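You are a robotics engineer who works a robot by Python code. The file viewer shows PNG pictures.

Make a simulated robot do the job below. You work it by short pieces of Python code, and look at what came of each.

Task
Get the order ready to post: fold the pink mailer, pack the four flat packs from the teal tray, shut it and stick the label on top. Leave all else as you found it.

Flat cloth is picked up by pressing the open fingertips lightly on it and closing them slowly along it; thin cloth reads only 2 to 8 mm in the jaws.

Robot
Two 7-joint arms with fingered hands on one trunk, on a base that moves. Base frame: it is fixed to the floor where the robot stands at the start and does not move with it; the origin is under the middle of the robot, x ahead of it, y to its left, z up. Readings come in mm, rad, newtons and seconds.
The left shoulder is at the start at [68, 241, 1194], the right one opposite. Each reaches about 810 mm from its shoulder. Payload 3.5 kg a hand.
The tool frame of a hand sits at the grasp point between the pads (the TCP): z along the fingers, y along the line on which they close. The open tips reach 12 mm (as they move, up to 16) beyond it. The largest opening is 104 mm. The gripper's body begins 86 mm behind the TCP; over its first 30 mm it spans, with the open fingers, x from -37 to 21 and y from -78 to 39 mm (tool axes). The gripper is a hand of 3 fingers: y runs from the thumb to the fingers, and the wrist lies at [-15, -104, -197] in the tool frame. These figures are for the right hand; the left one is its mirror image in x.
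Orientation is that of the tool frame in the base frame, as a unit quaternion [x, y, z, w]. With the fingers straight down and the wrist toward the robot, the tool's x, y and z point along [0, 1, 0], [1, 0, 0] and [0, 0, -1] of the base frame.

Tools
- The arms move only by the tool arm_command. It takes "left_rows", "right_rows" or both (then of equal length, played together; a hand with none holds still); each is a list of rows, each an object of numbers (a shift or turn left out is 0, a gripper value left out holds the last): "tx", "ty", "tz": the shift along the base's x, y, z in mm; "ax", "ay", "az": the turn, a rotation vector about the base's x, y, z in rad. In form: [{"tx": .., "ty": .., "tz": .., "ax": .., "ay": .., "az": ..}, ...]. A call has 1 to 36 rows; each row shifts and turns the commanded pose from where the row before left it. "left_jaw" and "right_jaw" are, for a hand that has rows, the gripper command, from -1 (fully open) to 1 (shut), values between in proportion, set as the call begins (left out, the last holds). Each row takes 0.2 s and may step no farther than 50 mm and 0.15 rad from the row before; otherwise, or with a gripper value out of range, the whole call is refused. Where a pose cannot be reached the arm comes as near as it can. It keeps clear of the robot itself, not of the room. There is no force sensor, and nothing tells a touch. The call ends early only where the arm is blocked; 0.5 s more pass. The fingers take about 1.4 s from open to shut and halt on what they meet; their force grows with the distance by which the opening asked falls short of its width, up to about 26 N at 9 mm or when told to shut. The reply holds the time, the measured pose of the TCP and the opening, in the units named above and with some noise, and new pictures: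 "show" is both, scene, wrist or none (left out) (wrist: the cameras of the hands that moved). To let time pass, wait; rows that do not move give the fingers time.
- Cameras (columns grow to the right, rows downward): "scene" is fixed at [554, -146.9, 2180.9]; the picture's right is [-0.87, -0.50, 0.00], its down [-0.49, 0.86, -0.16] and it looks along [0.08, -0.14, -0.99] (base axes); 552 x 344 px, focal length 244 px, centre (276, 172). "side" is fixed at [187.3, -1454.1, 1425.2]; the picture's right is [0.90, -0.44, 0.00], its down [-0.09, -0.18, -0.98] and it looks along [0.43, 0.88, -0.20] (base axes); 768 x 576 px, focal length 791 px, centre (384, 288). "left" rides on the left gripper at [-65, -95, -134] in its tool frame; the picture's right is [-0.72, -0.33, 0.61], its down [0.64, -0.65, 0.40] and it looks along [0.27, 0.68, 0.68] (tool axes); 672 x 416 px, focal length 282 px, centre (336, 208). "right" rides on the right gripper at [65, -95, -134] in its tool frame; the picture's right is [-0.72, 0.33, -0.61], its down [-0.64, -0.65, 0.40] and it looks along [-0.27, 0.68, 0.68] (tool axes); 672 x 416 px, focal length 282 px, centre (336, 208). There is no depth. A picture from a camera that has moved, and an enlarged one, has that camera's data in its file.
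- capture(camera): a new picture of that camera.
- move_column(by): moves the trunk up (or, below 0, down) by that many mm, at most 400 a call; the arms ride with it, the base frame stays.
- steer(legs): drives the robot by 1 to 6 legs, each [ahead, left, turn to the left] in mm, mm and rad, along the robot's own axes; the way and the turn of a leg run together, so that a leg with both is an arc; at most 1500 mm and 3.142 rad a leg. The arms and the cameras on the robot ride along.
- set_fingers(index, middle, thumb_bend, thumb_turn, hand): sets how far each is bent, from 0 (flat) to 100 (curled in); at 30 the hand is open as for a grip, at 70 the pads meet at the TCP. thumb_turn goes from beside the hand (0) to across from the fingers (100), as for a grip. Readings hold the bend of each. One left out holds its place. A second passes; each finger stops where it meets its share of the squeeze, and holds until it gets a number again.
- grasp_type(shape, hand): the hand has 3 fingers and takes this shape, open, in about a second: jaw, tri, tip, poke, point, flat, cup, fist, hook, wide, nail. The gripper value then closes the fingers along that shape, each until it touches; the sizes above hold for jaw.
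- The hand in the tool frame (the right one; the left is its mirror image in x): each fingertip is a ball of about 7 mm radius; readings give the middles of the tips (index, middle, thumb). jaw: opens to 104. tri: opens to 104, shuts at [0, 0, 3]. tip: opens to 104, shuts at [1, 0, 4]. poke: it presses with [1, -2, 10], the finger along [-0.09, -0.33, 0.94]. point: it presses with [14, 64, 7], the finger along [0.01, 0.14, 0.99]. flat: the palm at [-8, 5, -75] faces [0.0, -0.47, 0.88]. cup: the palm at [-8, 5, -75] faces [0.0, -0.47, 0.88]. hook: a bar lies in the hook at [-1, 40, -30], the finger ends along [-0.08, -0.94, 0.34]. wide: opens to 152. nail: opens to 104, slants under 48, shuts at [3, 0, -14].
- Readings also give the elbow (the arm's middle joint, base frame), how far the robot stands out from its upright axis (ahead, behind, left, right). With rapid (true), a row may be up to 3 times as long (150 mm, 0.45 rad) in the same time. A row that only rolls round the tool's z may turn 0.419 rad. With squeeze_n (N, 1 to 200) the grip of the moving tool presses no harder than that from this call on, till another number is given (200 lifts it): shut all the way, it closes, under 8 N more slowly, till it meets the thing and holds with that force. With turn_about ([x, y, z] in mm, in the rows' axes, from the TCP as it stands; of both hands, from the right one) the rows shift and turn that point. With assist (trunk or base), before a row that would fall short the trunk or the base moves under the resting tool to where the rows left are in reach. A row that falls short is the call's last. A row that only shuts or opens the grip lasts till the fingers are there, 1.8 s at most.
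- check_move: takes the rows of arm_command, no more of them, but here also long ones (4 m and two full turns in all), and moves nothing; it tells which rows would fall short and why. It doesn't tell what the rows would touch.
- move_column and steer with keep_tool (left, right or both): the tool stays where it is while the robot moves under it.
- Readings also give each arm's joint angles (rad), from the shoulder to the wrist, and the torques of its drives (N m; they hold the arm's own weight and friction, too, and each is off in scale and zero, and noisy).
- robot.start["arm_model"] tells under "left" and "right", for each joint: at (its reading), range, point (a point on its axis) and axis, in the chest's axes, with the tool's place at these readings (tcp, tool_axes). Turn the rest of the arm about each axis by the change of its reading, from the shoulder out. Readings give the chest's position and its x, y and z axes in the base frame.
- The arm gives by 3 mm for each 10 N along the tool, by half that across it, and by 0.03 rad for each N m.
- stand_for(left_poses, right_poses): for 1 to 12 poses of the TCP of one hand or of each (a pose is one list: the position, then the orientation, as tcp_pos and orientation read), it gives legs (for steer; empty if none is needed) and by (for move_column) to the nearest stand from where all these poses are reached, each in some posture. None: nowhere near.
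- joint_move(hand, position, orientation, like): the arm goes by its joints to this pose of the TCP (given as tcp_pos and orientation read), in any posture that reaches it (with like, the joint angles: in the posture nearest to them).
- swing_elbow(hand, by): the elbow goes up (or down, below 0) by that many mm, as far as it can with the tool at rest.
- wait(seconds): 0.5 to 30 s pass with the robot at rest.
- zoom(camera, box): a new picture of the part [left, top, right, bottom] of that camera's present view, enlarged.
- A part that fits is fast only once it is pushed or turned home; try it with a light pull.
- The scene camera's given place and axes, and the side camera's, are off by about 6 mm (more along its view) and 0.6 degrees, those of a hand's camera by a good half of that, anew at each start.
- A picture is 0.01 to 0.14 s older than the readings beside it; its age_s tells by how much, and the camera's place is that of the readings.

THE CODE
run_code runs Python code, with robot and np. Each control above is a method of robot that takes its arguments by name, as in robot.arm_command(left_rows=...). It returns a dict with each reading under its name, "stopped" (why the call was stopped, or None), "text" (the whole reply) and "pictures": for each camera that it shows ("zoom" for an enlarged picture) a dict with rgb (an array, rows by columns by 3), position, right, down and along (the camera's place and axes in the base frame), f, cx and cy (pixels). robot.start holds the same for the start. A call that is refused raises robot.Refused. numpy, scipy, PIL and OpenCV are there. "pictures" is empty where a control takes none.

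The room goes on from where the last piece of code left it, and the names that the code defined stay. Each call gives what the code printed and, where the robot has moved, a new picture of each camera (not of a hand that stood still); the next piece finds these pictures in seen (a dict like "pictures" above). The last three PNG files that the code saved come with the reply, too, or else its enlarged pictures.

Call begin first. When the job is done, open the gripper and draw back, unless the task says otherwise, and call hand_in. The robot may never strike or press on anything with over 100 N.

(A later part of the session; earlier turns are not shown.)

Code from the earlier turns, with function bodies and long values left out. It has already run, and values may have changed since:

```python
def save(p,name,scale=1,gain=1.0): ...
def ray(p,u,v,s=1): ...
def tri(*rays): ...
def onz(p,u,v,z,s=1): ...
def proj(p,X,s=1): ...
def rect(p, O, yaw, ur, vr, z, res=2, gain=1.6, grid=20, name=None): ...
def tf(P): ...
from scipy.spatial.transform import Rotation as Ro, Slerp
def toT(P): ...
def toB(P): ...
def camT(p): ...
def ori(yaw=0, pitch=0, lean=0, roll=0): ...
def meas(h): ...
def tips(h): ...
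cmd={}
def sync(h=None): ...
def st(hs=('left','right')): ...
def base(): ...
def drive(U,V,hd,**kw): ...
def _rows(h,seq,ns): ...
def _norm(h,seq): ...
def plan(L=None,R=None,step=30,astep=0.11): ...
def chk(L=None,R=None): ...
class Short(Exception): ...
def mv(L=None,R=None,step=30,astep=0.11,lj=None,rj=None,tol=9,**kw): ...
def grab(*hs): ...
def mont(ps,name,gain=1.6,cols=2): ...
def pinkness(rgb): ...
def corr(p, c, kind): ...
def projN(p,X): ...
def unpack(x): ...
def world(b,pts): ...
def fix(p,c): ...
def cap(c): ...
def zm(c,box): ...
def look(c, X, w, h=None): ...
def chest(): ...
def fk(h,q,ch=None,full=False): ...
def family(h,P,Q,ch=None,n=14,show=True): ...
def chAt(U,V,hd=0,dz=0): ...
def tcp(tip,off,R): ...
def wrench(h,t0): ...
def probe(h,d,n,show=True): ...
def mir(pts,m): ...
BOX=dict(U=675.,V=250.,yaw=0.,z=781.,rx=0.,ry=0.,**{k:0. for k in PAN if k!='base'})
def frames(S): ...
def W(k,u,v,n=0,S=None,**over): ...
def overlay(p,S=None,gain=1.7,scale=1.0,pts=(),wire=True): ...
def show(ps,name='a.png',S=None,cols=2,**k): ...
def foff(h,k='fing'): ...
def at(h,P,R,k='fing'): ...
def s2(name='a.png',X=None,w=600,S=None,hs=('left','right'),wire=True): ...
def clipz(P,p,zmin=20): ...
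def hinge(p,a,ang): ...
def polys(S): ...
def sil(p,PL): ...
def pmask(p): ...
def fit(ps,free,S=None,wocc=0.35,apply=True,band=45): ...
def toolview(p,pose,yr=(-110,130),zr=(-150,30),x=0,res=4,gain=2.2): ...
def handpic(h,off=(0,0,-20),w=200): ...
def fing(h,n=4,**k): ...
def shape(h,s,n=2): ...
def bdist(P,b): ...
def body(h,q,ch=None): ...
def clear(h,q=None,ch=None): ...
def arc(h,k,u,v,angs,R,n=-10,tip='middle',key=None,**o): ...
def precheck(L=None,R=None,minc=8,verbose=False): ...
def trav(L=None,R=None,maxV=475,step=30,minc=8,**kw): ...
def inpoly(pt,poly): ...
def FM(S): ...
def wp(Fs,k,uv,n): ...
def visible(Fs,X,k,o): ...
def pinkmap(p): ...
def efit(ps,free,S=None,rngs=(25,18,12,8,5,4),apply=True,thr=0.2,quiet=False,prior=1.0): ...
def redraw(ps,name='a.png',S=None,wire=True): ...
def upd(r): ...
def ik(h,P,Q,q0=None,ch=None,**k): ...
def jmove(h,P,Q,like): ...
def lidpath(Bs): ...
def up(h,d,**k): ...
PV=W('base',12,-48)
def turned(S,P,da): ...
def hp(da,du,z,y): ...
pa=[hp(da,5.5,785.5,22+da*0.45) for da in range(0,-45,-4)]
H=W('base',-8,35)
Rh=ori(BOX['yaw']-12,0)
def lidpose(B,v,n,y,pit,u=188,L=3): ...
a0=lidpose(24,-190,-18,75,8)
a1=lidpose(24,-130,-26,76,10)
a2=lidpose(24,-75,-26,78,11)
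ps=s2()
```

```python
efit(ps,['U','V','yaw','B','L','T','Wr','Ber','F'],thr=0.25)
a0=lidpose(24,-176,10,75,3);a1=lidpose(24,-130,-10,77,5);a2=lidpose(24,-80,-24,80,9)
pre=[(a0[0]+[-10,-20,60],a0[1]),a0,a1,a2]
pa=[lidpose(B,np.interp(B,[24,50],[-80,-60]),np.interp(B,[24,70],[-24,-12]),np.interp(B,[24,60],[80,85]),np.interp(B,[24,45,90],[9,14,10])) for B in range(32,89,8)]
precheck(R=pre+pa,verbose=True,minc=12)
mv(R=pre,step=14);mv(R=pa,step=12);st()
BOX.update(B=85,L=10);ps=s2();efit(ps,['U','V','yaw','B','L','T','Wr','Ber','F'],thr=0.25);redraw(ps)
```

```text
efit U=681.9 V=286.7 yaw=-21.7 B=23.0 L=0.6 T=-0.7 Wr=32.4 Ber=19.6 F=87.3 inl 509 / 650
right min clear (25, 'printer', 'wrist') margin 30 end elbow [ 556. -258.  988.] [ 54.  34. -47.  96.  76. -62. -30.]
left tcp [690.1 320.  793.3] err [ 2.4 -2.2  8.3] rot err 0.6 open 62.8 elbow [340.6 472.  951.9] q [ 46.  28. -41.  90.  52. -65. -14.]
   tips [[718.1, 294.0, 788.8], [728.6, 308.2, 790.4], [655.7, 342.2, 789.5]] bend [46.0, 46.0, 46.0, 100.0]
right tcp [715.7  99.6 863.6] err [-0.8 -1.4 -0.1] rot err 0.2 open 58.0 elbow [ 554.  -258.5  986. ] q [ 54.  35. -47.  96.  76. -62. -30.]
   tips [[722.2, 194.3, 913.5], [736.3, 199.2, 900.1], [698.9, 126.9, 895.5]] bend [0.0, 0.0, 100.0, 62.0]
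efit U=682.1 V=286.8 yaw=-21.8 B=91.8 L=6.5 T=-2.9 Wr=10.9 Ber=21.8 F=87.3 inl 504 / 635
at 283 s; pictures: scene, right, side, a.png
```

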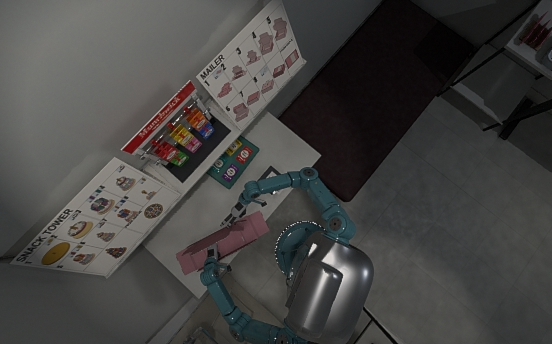

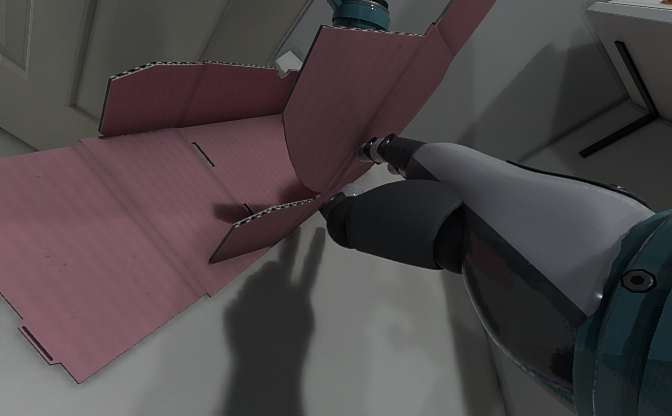

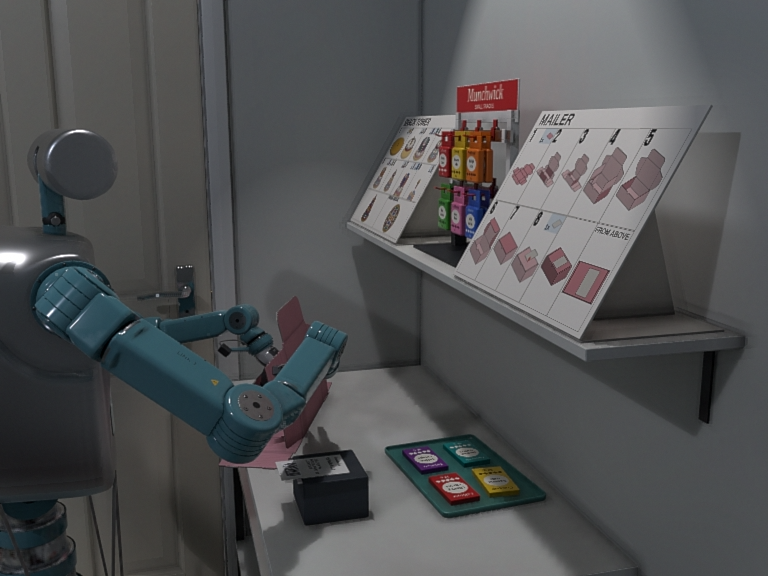

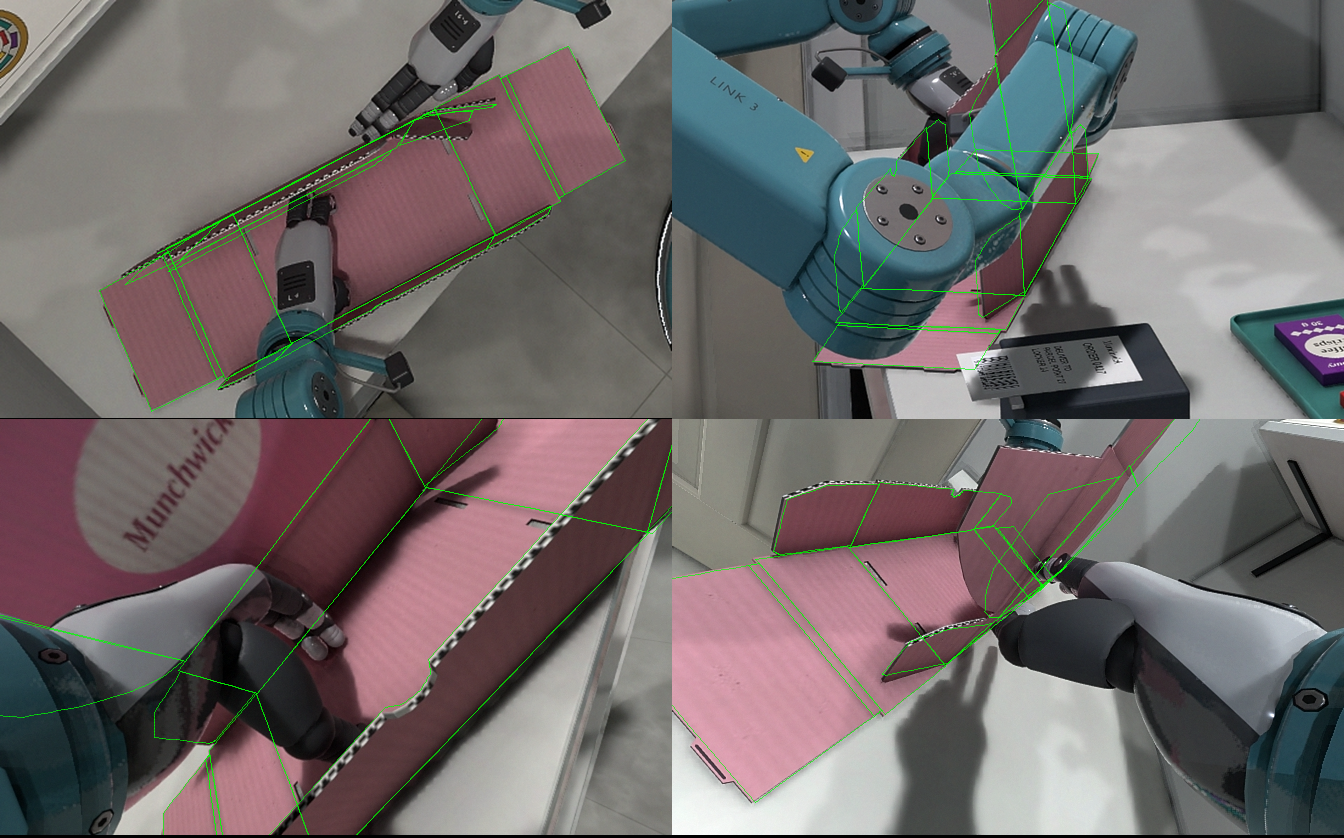

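```python
mv(R=[lidpose(B,-60,-20,85,12) for B in(75,60,45)],step=15)
BOX.update(B=53,L=0,Wr=32)
up('left',24);sync('left');mv(L=(None,),lj=0.35)
H=W('base',-20,-5);Rh=ori(BOX['yaw']-30,0)
precheck(L=((H[0],H[1],812),Rh),verbose=True)
mv(L=((H[0],H[1],812),Rh));mv(L=((H[0],H[1],785),Rh),step=6,tol=14);st()
ps=s2();efit(ps,['U','V','yaw','B','L','T','Wr','Ber','F'],thr=0.25);redraw(ps)
def backpose(B,n=-10,r=58,v=-40,y=86,pit=12): return at('right',W('B',69+r,v,n,B=B),ori(y,pit),'index')
precheck(R=[backpose(B) for B in range(55,135,10)],verbose=True,minc=-50)
```

```text
left min clear (22, 'handle', 'elbow') margin 44 end elbow [351. 477. 961.] [ 48.  29. -43.  93.  63. -71. -28.]
left tcp [661.7 289.8 794.9] err [0.  0.3 9.9] rot err 0.2 open 34.9 elbow [350.3 467.5 954.9] q [ 47.  28. -43.  90.  63. -69. -30.]
   tips [[671.0, 268.7, 790.7], [684.4, 277.8, 791.3], [645.3, 310.1, 791.5]] bend [58.0, 57.0, 56.0, 100.0]
right tcp [793.2  70.7 813.9] err [-0.3 -0.2  0. ] rot err 0.4 open 50.9 elbow [ 567.4 -228.4  985.4] q [ 56.  29. -44.  70.  87. -61. -55.]
   tips [[790.6, 159.6, 858.6], [813.5, 168.5, 855.9], [777.3, 97.5, 846.5]] bend [0.0, 0.0, 100.0, 62.0]
efit U=682.5 V=286.9 yaw=-21.7 B=56.0 L=1.1 T=2.6 Wr=32.9 Ber=17.3 F=87.1 inl 389 / 489
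right min clear (55, 'printer', 'fore') margin 45 end elbow [ 542. -217.  957.] [ 50.  25. -50.  84.  74. -54. -39.]
at 290 s; pictures: scene, right, left, side, a.png
```

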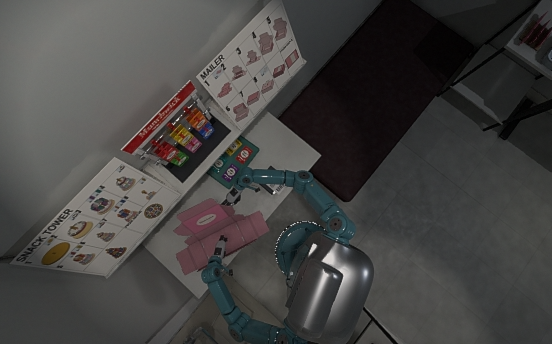

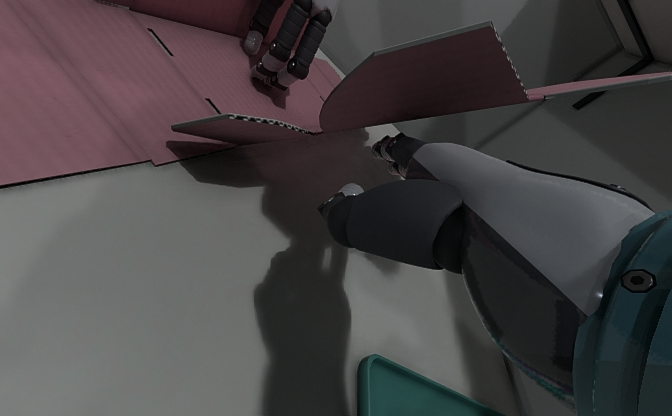

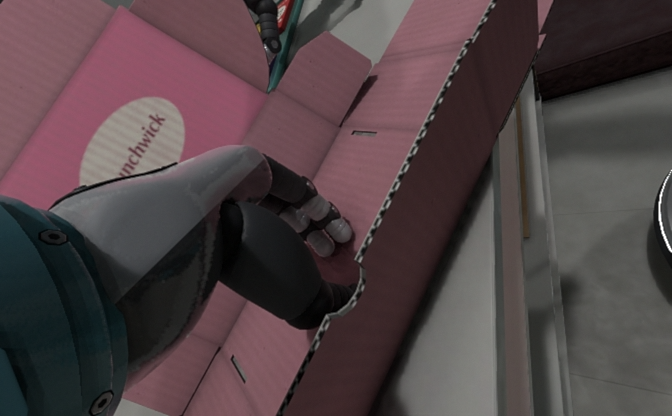

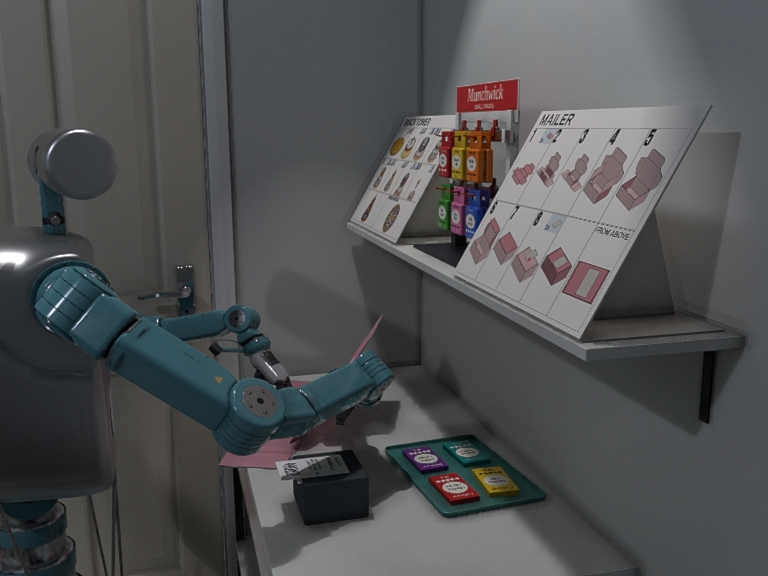

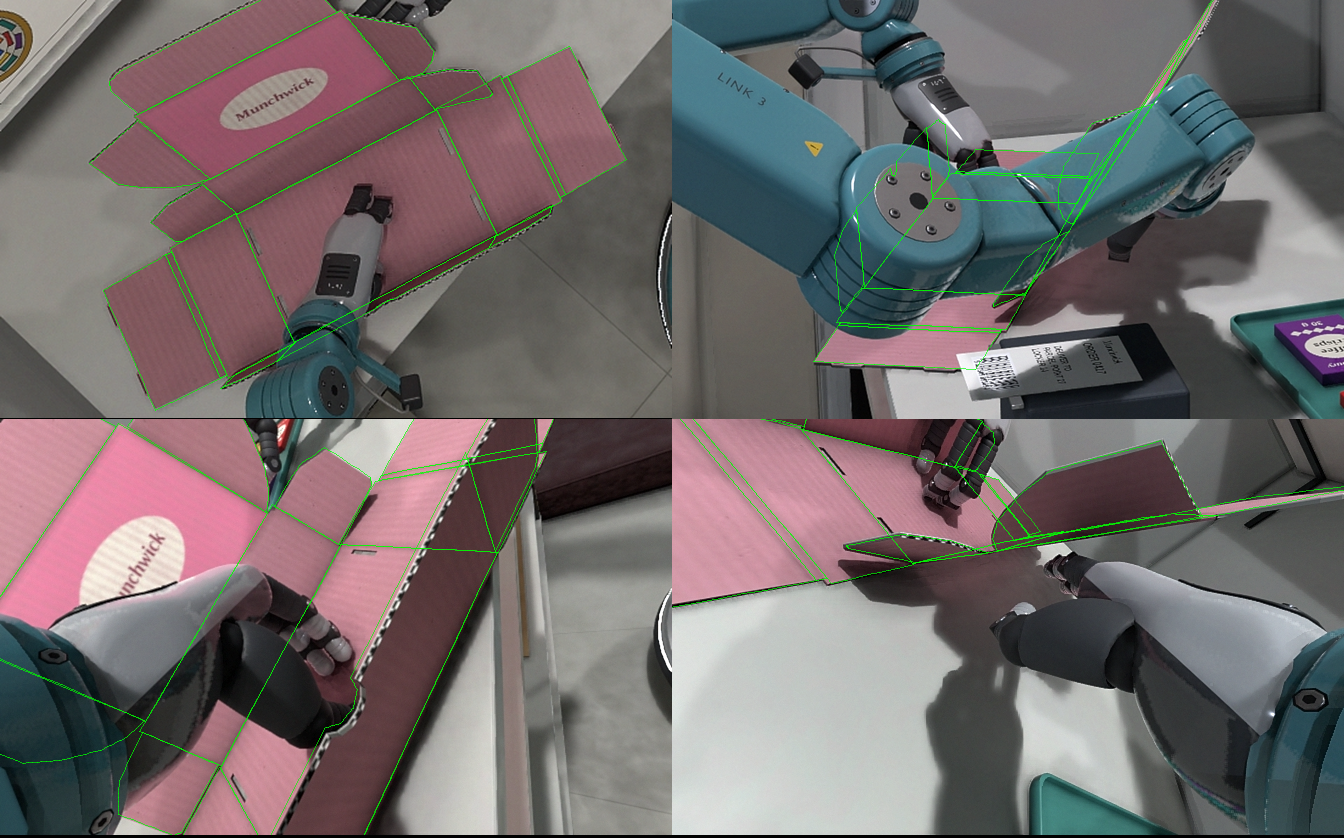

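```python
mv(R=[backpose(56,n=-24,r=66),backpose(60,n=-14,r=62)]+[backpose(B) for B in range(70,121,10)],step=9);st()
BOX.update(B=120,L=-3);ps=s2();efit(ps,['U','V','yaw','B','L','T','Ber'],thr=0.25);redraw(ps)
```

```text
left tcp [663.4 286.8 797.4] err [ 1.8 -2.8 12.4] rot err 0.7 open 32.4 elbow [349.5 472.  953.7] q [ 47.  28. -43.  91.  63. -69. -30.]
   tips [[672.6, 265.6, 793.4], [686.1, 274.6, 794.0], [649.6, 305.6, 795.0]] bend [58.0, 57.0, 58.0, 100.0]
right tcp [721.4 142.3 795.2] err [ 3.8 -0.5  3.6] rot err 2.0 open 51.6 elbow [ 545.7 -223.4  958.1] q [ 50.  26. -50.  84.  75. -53. -38.]
   tips [[718.2, 232.0, 842.7], [742.6, 239.3, 838.6], [707.7, 168.4, 828.5]] bend [0.0, 0.0, 100.0, 61.0]
efit U=681.9 V=286.9 yaw=-21.6 B=113.2 L=-0.3 T=30.8 Ber=15.6 inl 439 / 602
at 295 s; pictures: scene, right, side, a.png
```

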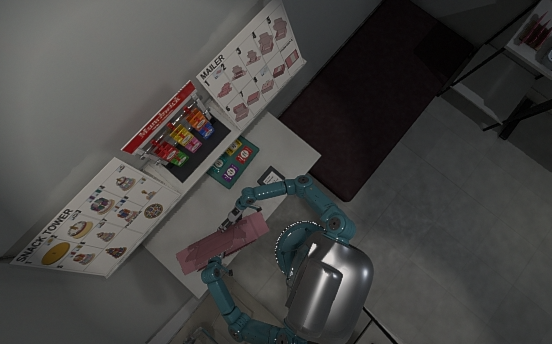

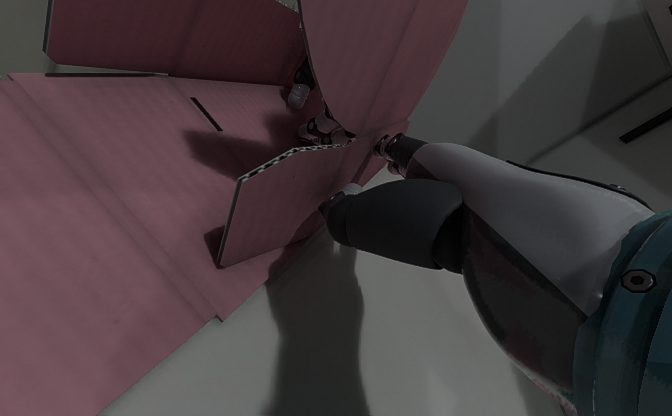

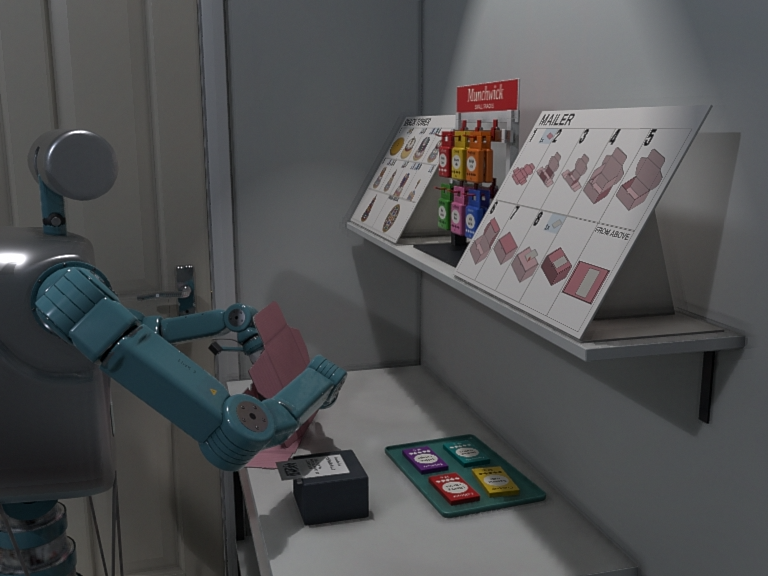

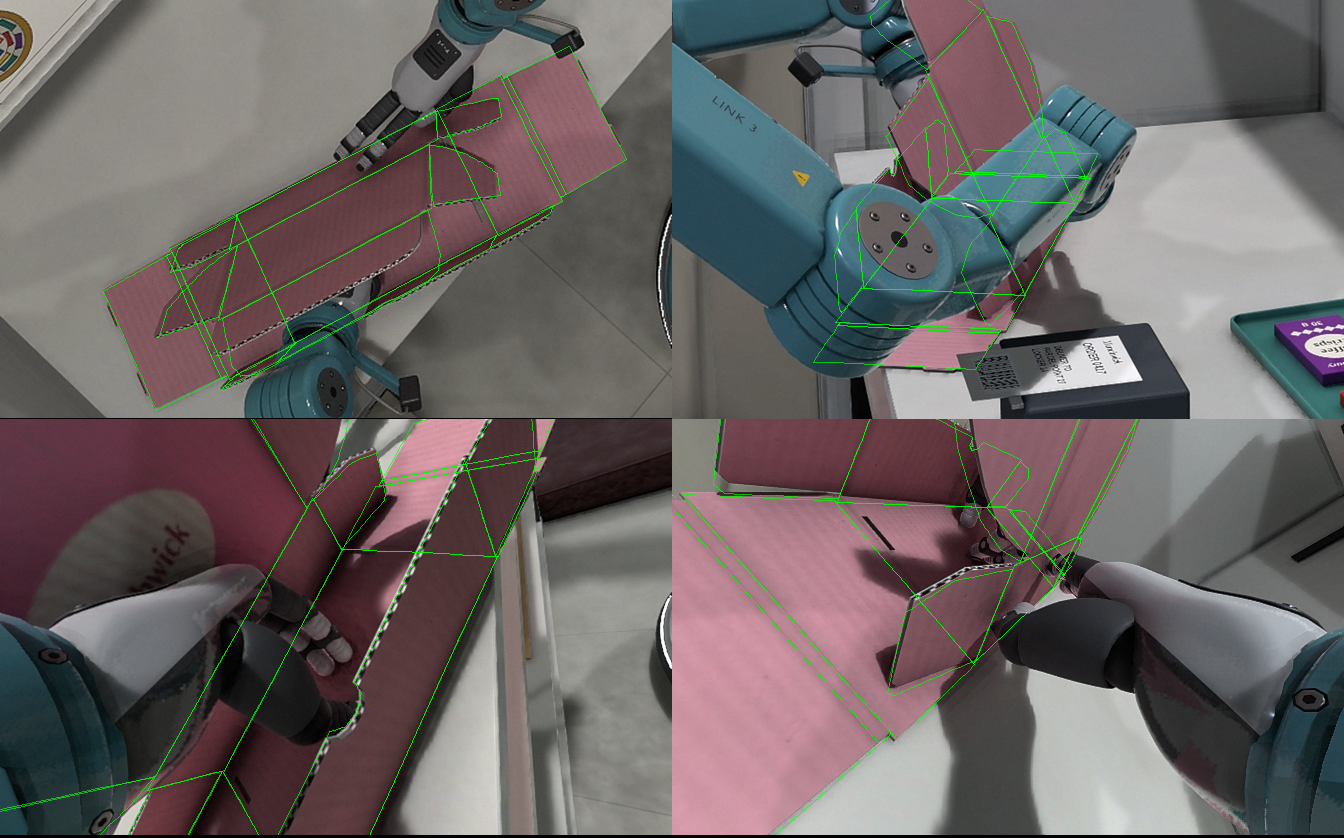

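```python
mv(L=(cmd['left'][0]+[0,0,-4],),tol=22)
mv(R=[backpose(B) for B in (126,132,137)],step=6,tol=14);st()
BOX.update(B=127,L=-3,T=0);ps=s2();efit(ps,['U','V','yaw','z','ry','B','L','Ber'],thr=0.25);redraw(ps,'b.png')
mv(R=[backpose(B,n=-16) for B in (120,105,90,75)],step=12)
BOX.update(B=88,L=0,z=781,ry=0);ps=s2();efit(ps,['U','V','yaw','B','L','Ber','Wr','F'],thr=0.25);redraw(ps)
```

```text
left tcp [663.  288.5 795.9] err [ 1.3 -1.1 14.9] rot err 0.7 open 30.9 elbow [349.5 472.  953.7] q [ 47.  28. -43.  91.  63. -69. -31.]
   tips [[672.6, 266.4, 792.3], [685.6, 276.2, 792.5], [648.4, 307.7, 793.2]] bend [57.0, 57.0, 58.0, 100.0]
right tcp [710.2 145.9 789.2] err [ 7.1 -3.5  4.5] rot err 2.9 open 52.1 elbow [ 544.9 -222.3  954.9] q [ 48.  27. -50.  86.  73. -52. -36.]
   tips [[710.5, 235.3, 839.5], [732.7, 242.2, 833.5], [697.3, 171.3, 823.5]] bend [0.0, 0.0, 100.0, 62.0]
efit U=679.8 V=289.2 yaw=-22.2 z=779.0 ry=-0.2 B=117.6 L=1.8 Ber=6.2 inl 420 / 539
efit U=680.6 V=288.2 yaw=-22.3 B=81.5 L=-1.4 Ber=14.9 Wr=31.2 F=86.8 inl 436 / 600
at 299 s; pictures: scene, right, left, side, b.png, a.png
```

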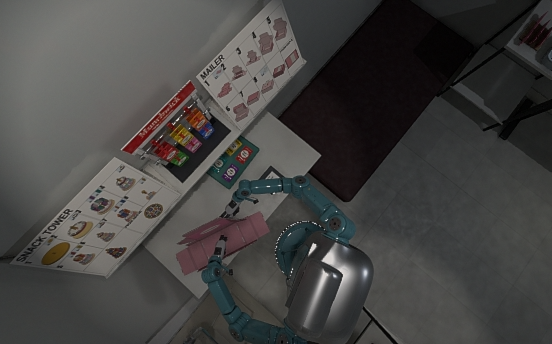

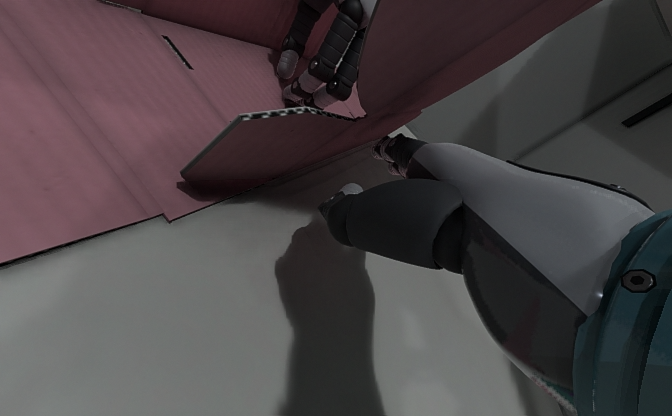

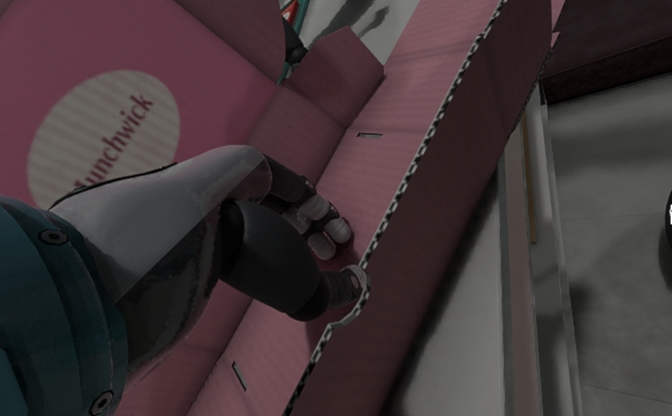

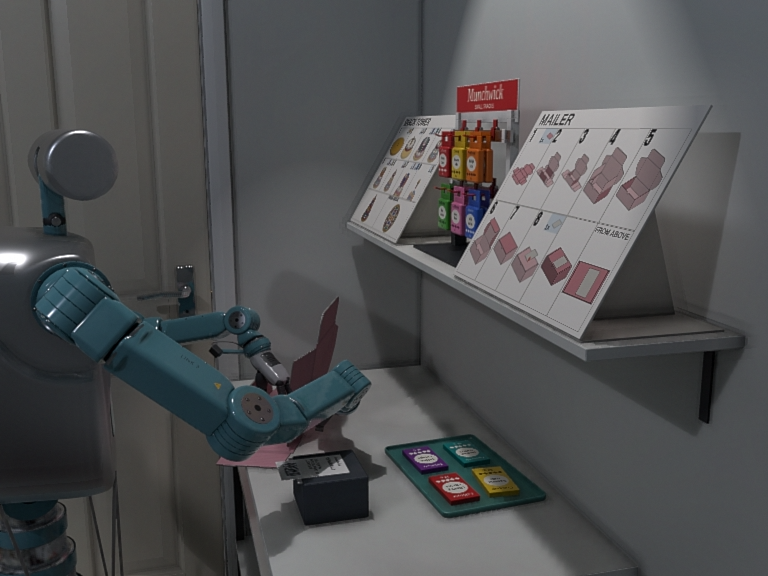

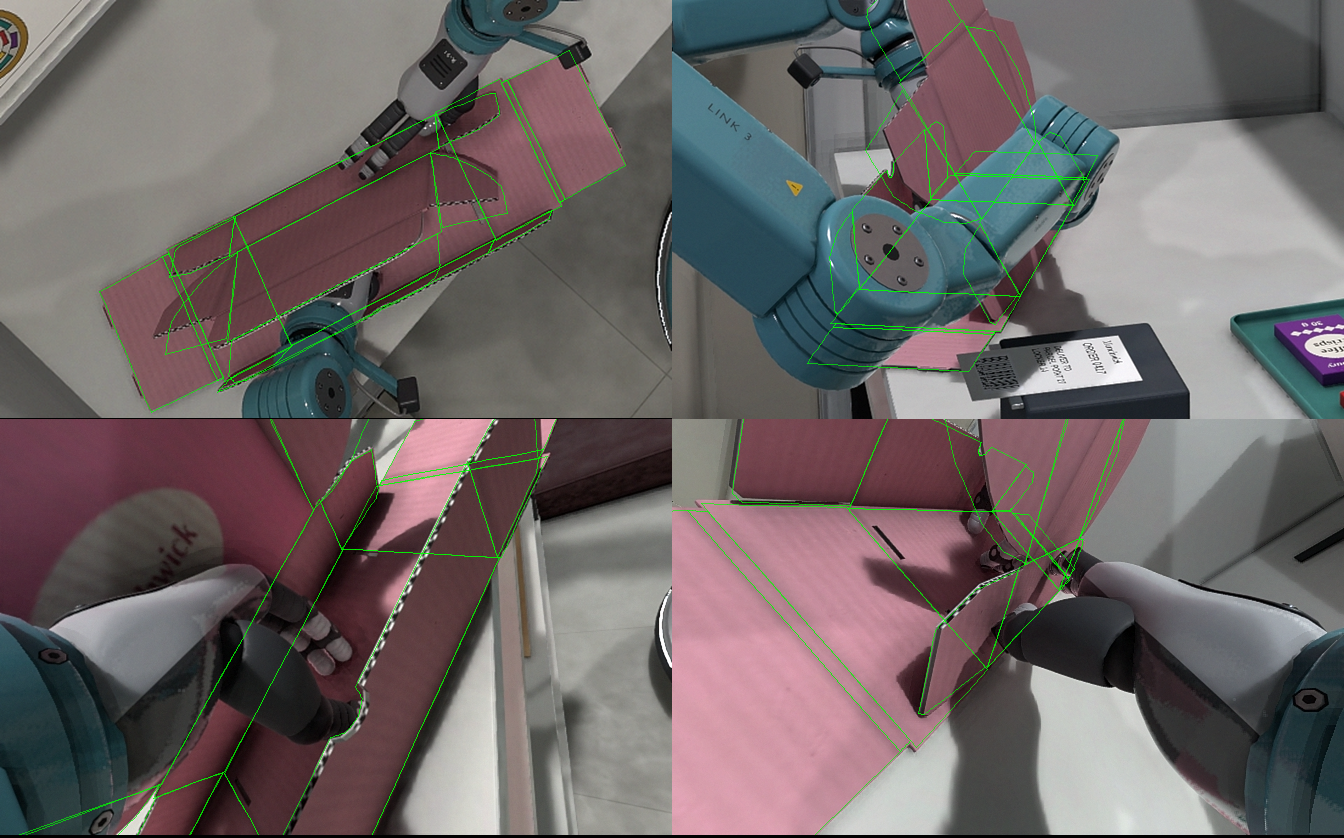

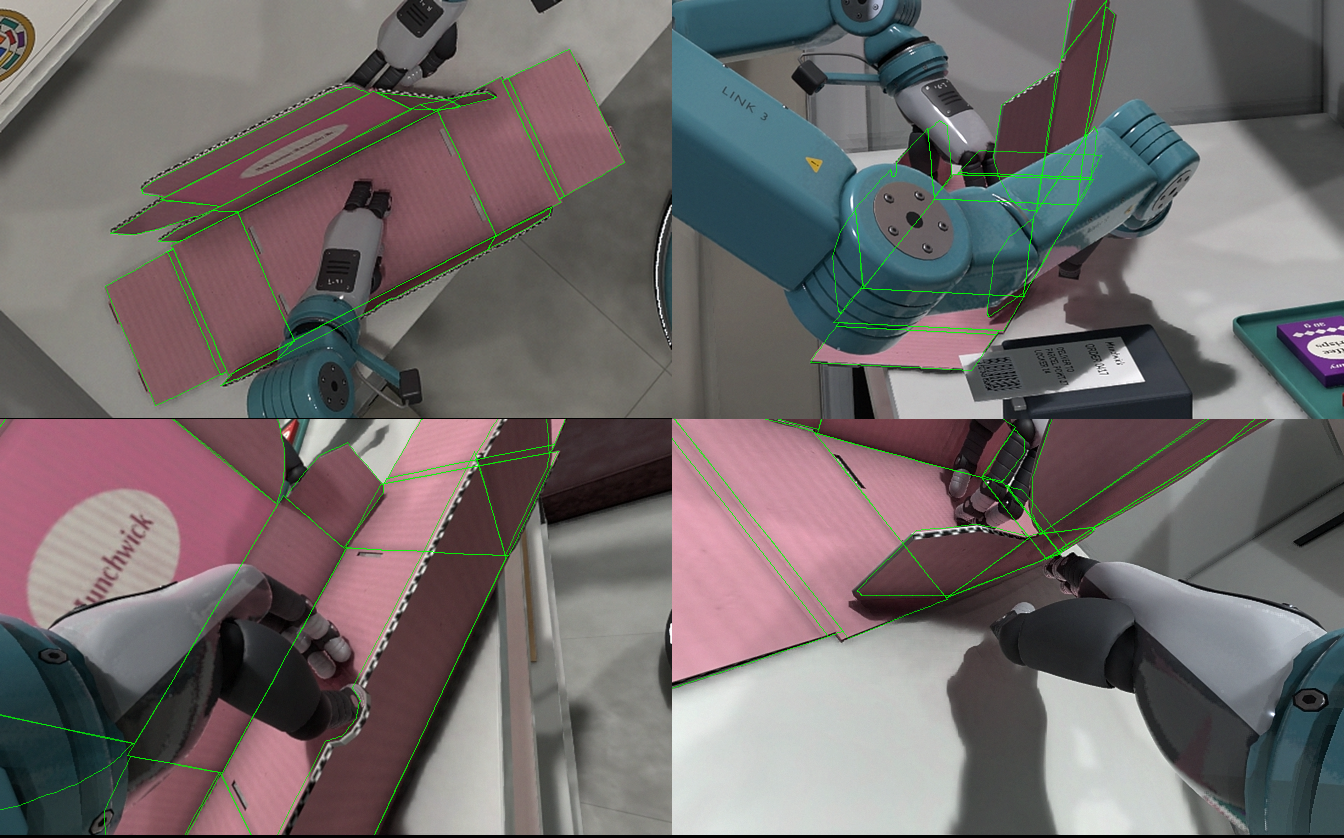

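```python
pa=[backpose(B,r=63,v=-35) for B in (80,92,104,114)]+[backpose(120,r=64,n=-4,v=-35),backpose(125,r=65,n=6,v=-35),backpose(127,r=66,n=14,v=-35)]
mv(R=pa,step=7,tol=20);st()
S1=dict(BOX,B=125,L=-12);ps=s2('b.png',S=S1);print(efit(ps,['U','V','yaw','B','L'],S=S1,thr=0.25,apply=False))
mv(R=[backpose(B,n=-16,r=63) for B in (120,105,90,78)],step=12,tol=14)
BOX.update(B=88,L=0);ps=s2();efit(ps,['U','V','yaw','B','L','Ber','Wr','F'],thr=0.25);redraw(ps)
```

```text
left tcp [661.8 289.2 794.4] err [ 0.2 -0.4 13.4] rot err 1.5 open 31.5 elbow [342.3 470.3 951.5] q [ 46.  29. -43.  91.  64. -68. -31.]
   tips [[670.9, 267.6, 792.2], [682.1, 279.5, 790.6], [650.5, 302.8, 792.3]] bend [58.0, 61.0, 58.0, 100.0]
right tcp [699.8 152.9 790.4] err [11.  -6.8  9.4] rot err 4.1 open 50.4 elbow [ 536.1 -222.2  948.1] q [ 47.  26. -50.  88.  71. -50. -34.]
   tips [[705.0, 240.0, 839.1], [723.3, 247.9, 836.8], [688.1, 178.0, 826.7]] bend [0.0, 0.0, 100.0, 64.0]
efit U=674.5 V=291.7 yaw=-23.3 B=117.8 L=-11.8 inl 448 / 644
{'U': 674.5, 'V': 291.7, 'yaw': -23.3, 'B': 117.8, 'L': -11.8}
efit U=674.6 V=291.9 yaw=-23.6 B=86.1 L=-2.0 Ber=11.0 Wr=29.4 F=87.1 inl 498 / 640
at 305 s; pictures: scene, right, side, b.png, a.png
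```

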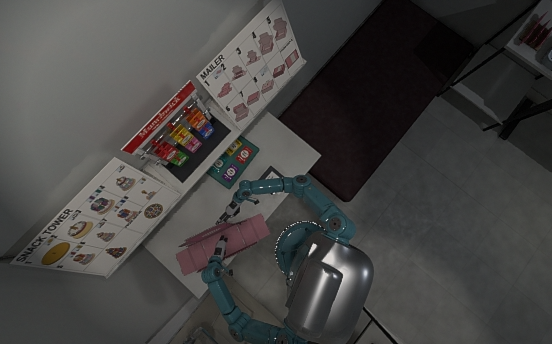

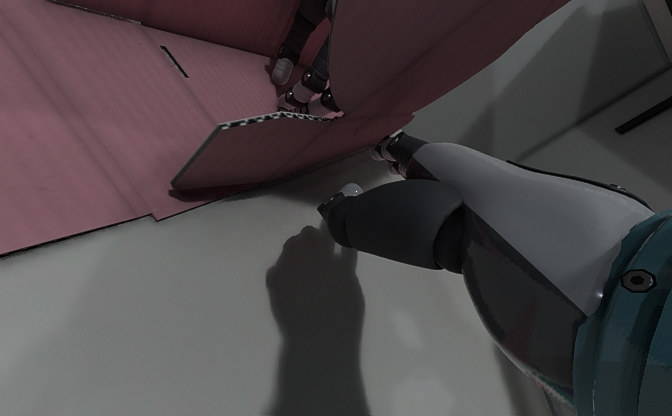

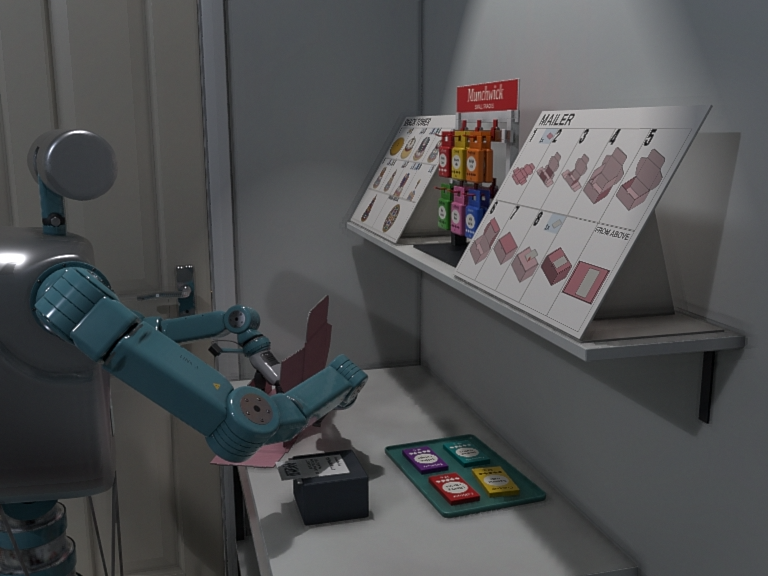

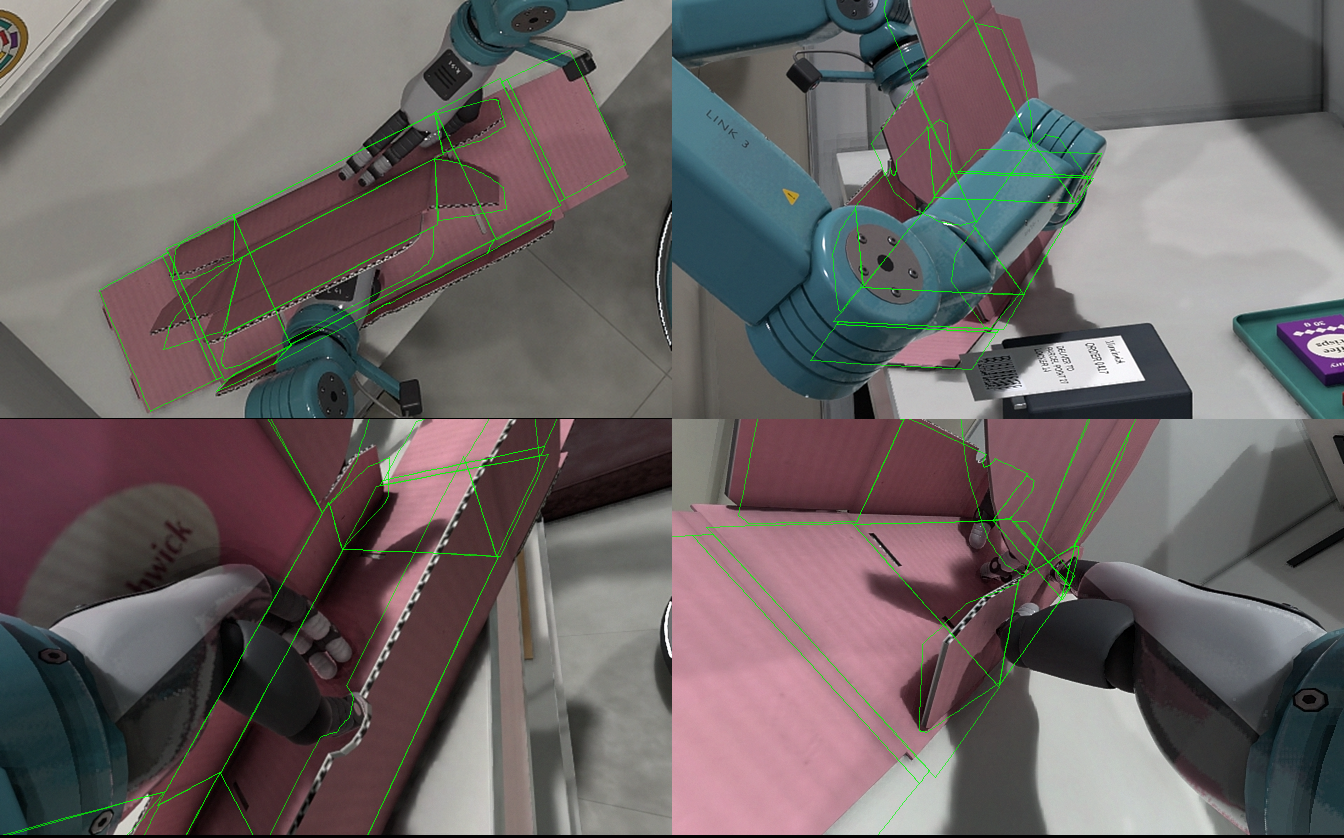

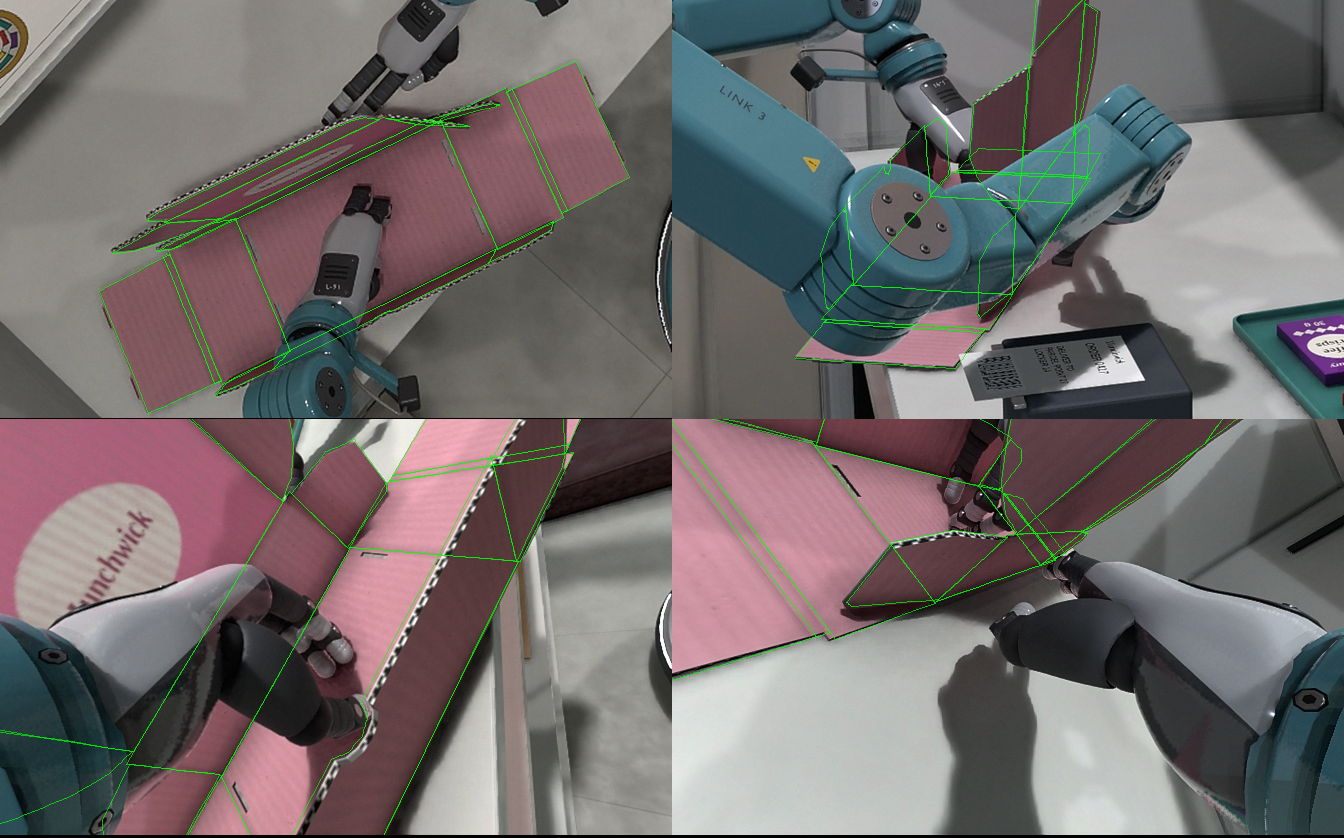

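```python
mv(L=(cmd['left'][0]+[0,0,4],),tol=20)
trav(R=at('right',W('B',69+60,-150,-45),ori(80,8),'index'))
fing('right',middle=100)
def earpose(h,k,th,n=-9,r=50,hgt=38,y=None,pit=8):
    m=1 if k[-1]=='l' else -1;s=1 if k[0]=='B' else -1
    return at(h,W(k,s*(69+hgt),m*(110.5+r),n,**{k:th}),ori(y,pit),'index')
y0=BOX['yaw']
pa=[earpose('right','Ber',11,n=-22,y=y0+102)]+[earpose('right','Ber',t,y=y0+np.interp(t,[10,70],[102,88])) for t in range(15,116,10)]
precheck(R=pa,verbose=True)
mv(R=pa,step=10);st(['right'])
S1=dict(BOX,Ber=113);ps=s2('b.png',S=S1);efit(ps,['Ber','B'],S=S1,thr=0.25,apply=False)
mv(R=[earpose('right','Ber',t,n=-14,y=y0+88) for t in(100,85,70)],step=12)
BOX['Ber']=90;ps=s2();efit(ps,['U','V','yaw','B','L','Ber','F'],thr=0.25);redraw(ps)
```

```text
{'right': ((26, 'printer', 'wrist'), [511.0, -319.0, 984.0])}
right bend [1.0, 100.0, 99.0, 87.0] [[10.4, 96.2, -24.6], [-10.0, -7.4, -56.9], [18.7, 30.6, -27.0]]
right min clear (12, 'printer', 'wrist') margin 22 end elbow [ 475. -273.  921.] [ 31.  33. -48. 117.  34. -59.   7.]
right tcp [624.2 105.  784.3] err [-1.8 -1.1 -0.2] rot err 0.2 open 56.9 elbow [ 471.  -269.5  918.4] q [ 30.  33. -47. 117.  34. -59.   6.]
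   tips [[651.8, 198.9, 831.3], [626.4, 87.9, 839.5], [618.7, 137.1, 815.3]] bend [0.0, 100.0, 99.0, 87.0]
efit Ber=118.4 B=85.7 inl 317 / 473
efit U=677.1 V=292.0 yaw=-22.5 B=72.3 L=16.3 Ber=59.9 F=86.7 inl 333 / 488
at 321 s; pictures: scene, right, side, b.png, a.png
```

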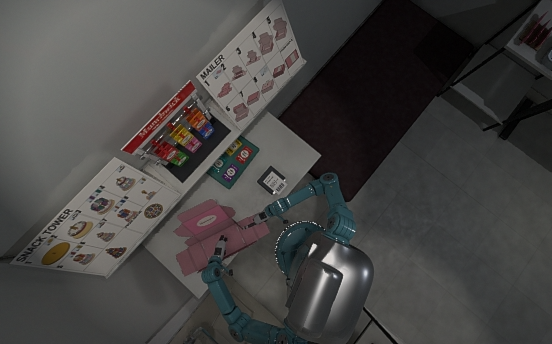

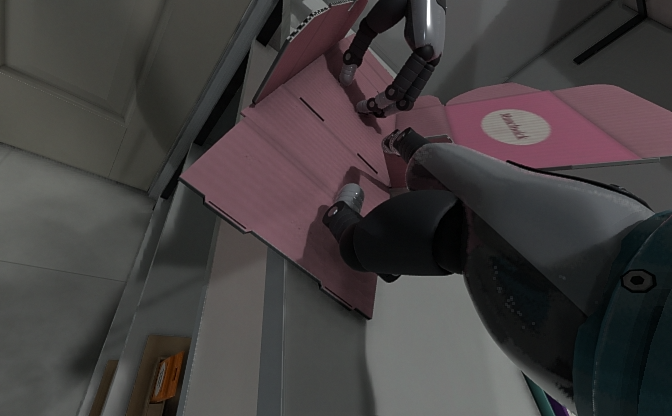

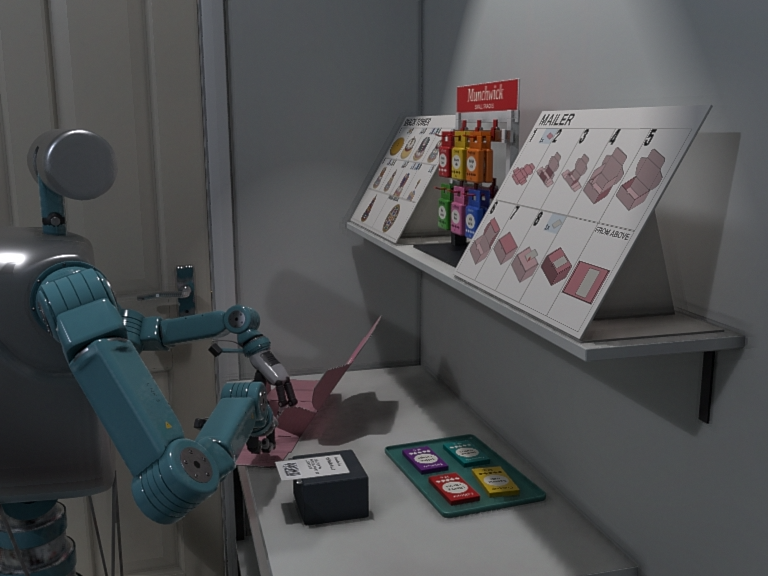

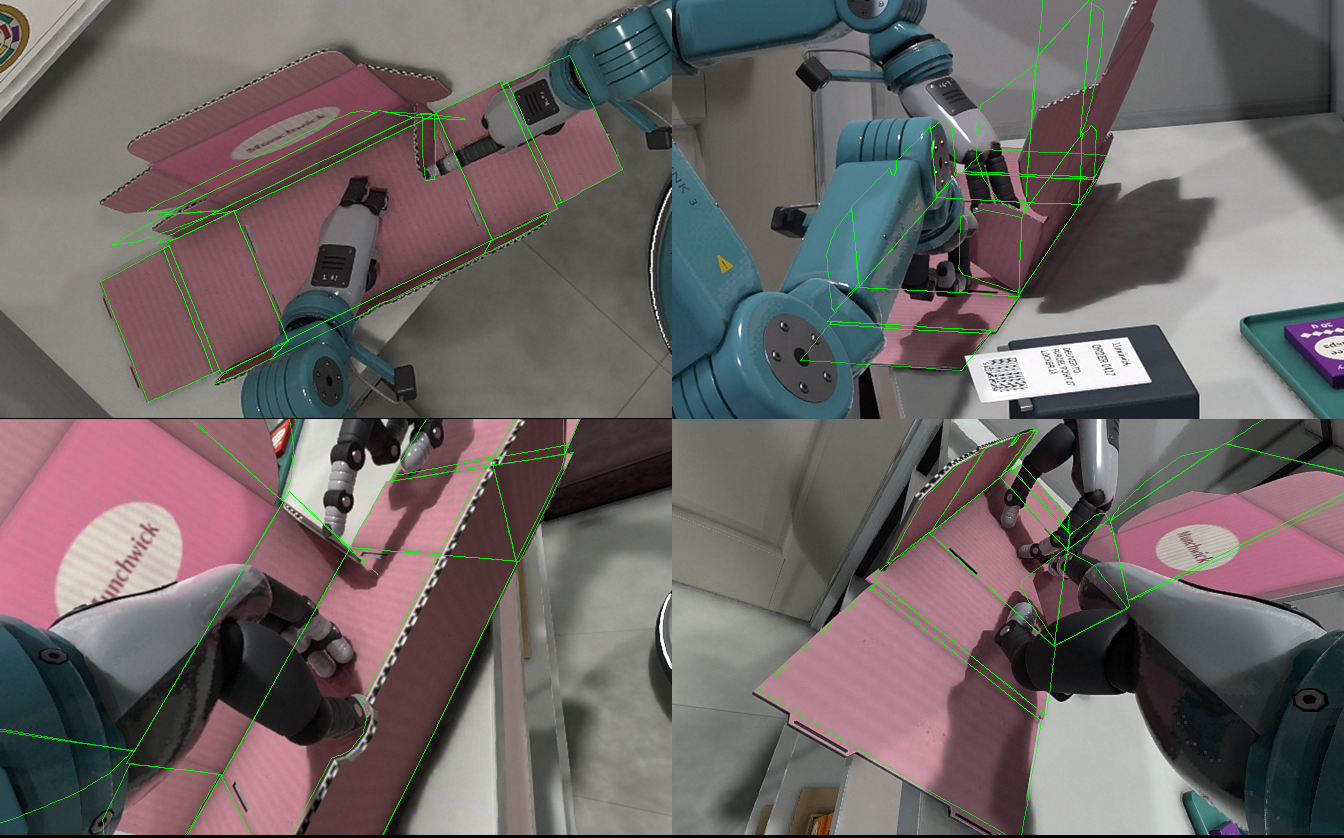

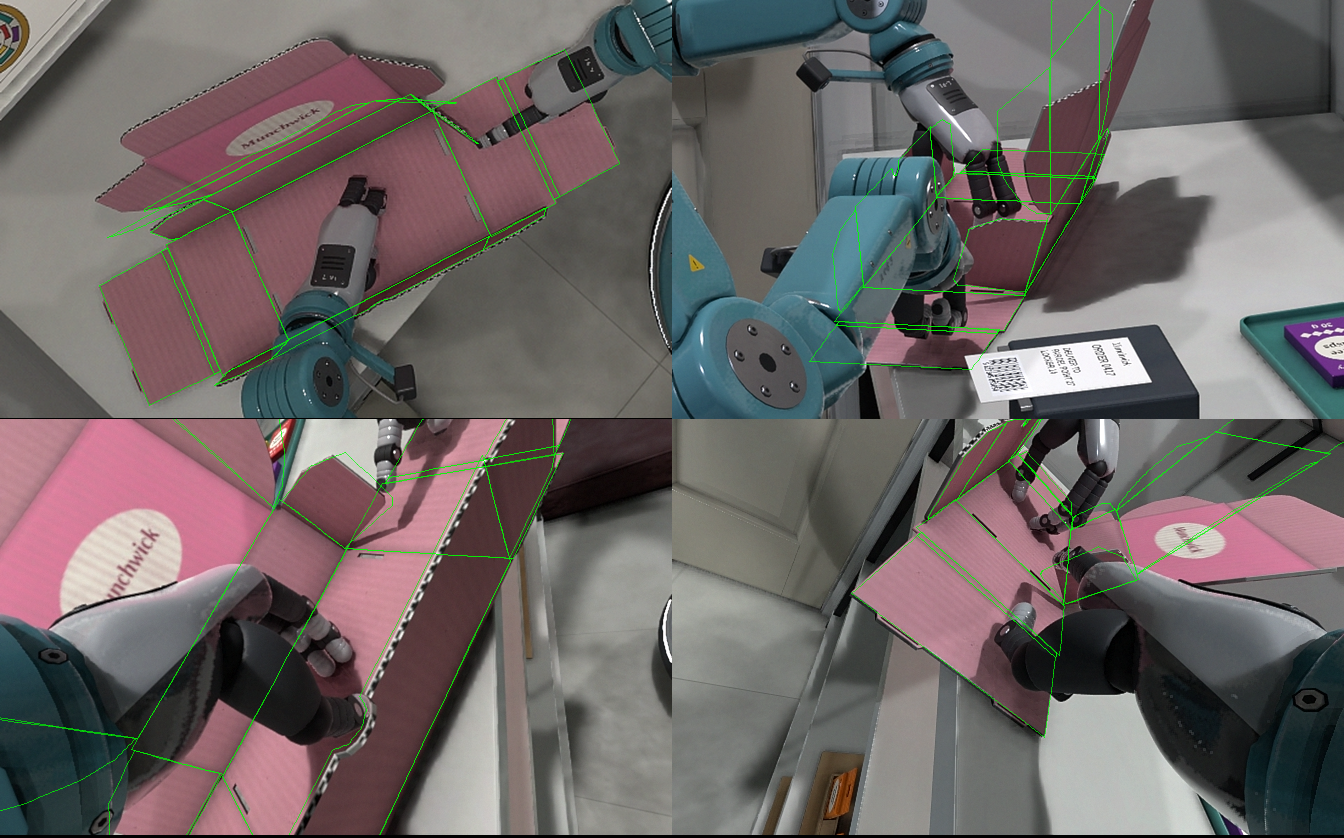

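```python
mv(R=(cmd['right'][0]+Ro.from_euler('z',BOX['yaw'],degrees=True).apply([-22,-25,10]),),step=10)
BOX.update(B=80,L=0,Ber=75);ps=s2();fit(ps,['B']);efit(ps,['U','V','yaw','B','L','Ber','F'],thr=0.25);redraw(ps)
```

```text
fit {'B': 68.0}
efit U=677.6 V=292.5 yaw=-21.0 B=68.0 L=-0.0 Ber=66.9 F=87.6 inl 449 / 648
at 325 s; pictures: scene, right, side, a.png
```

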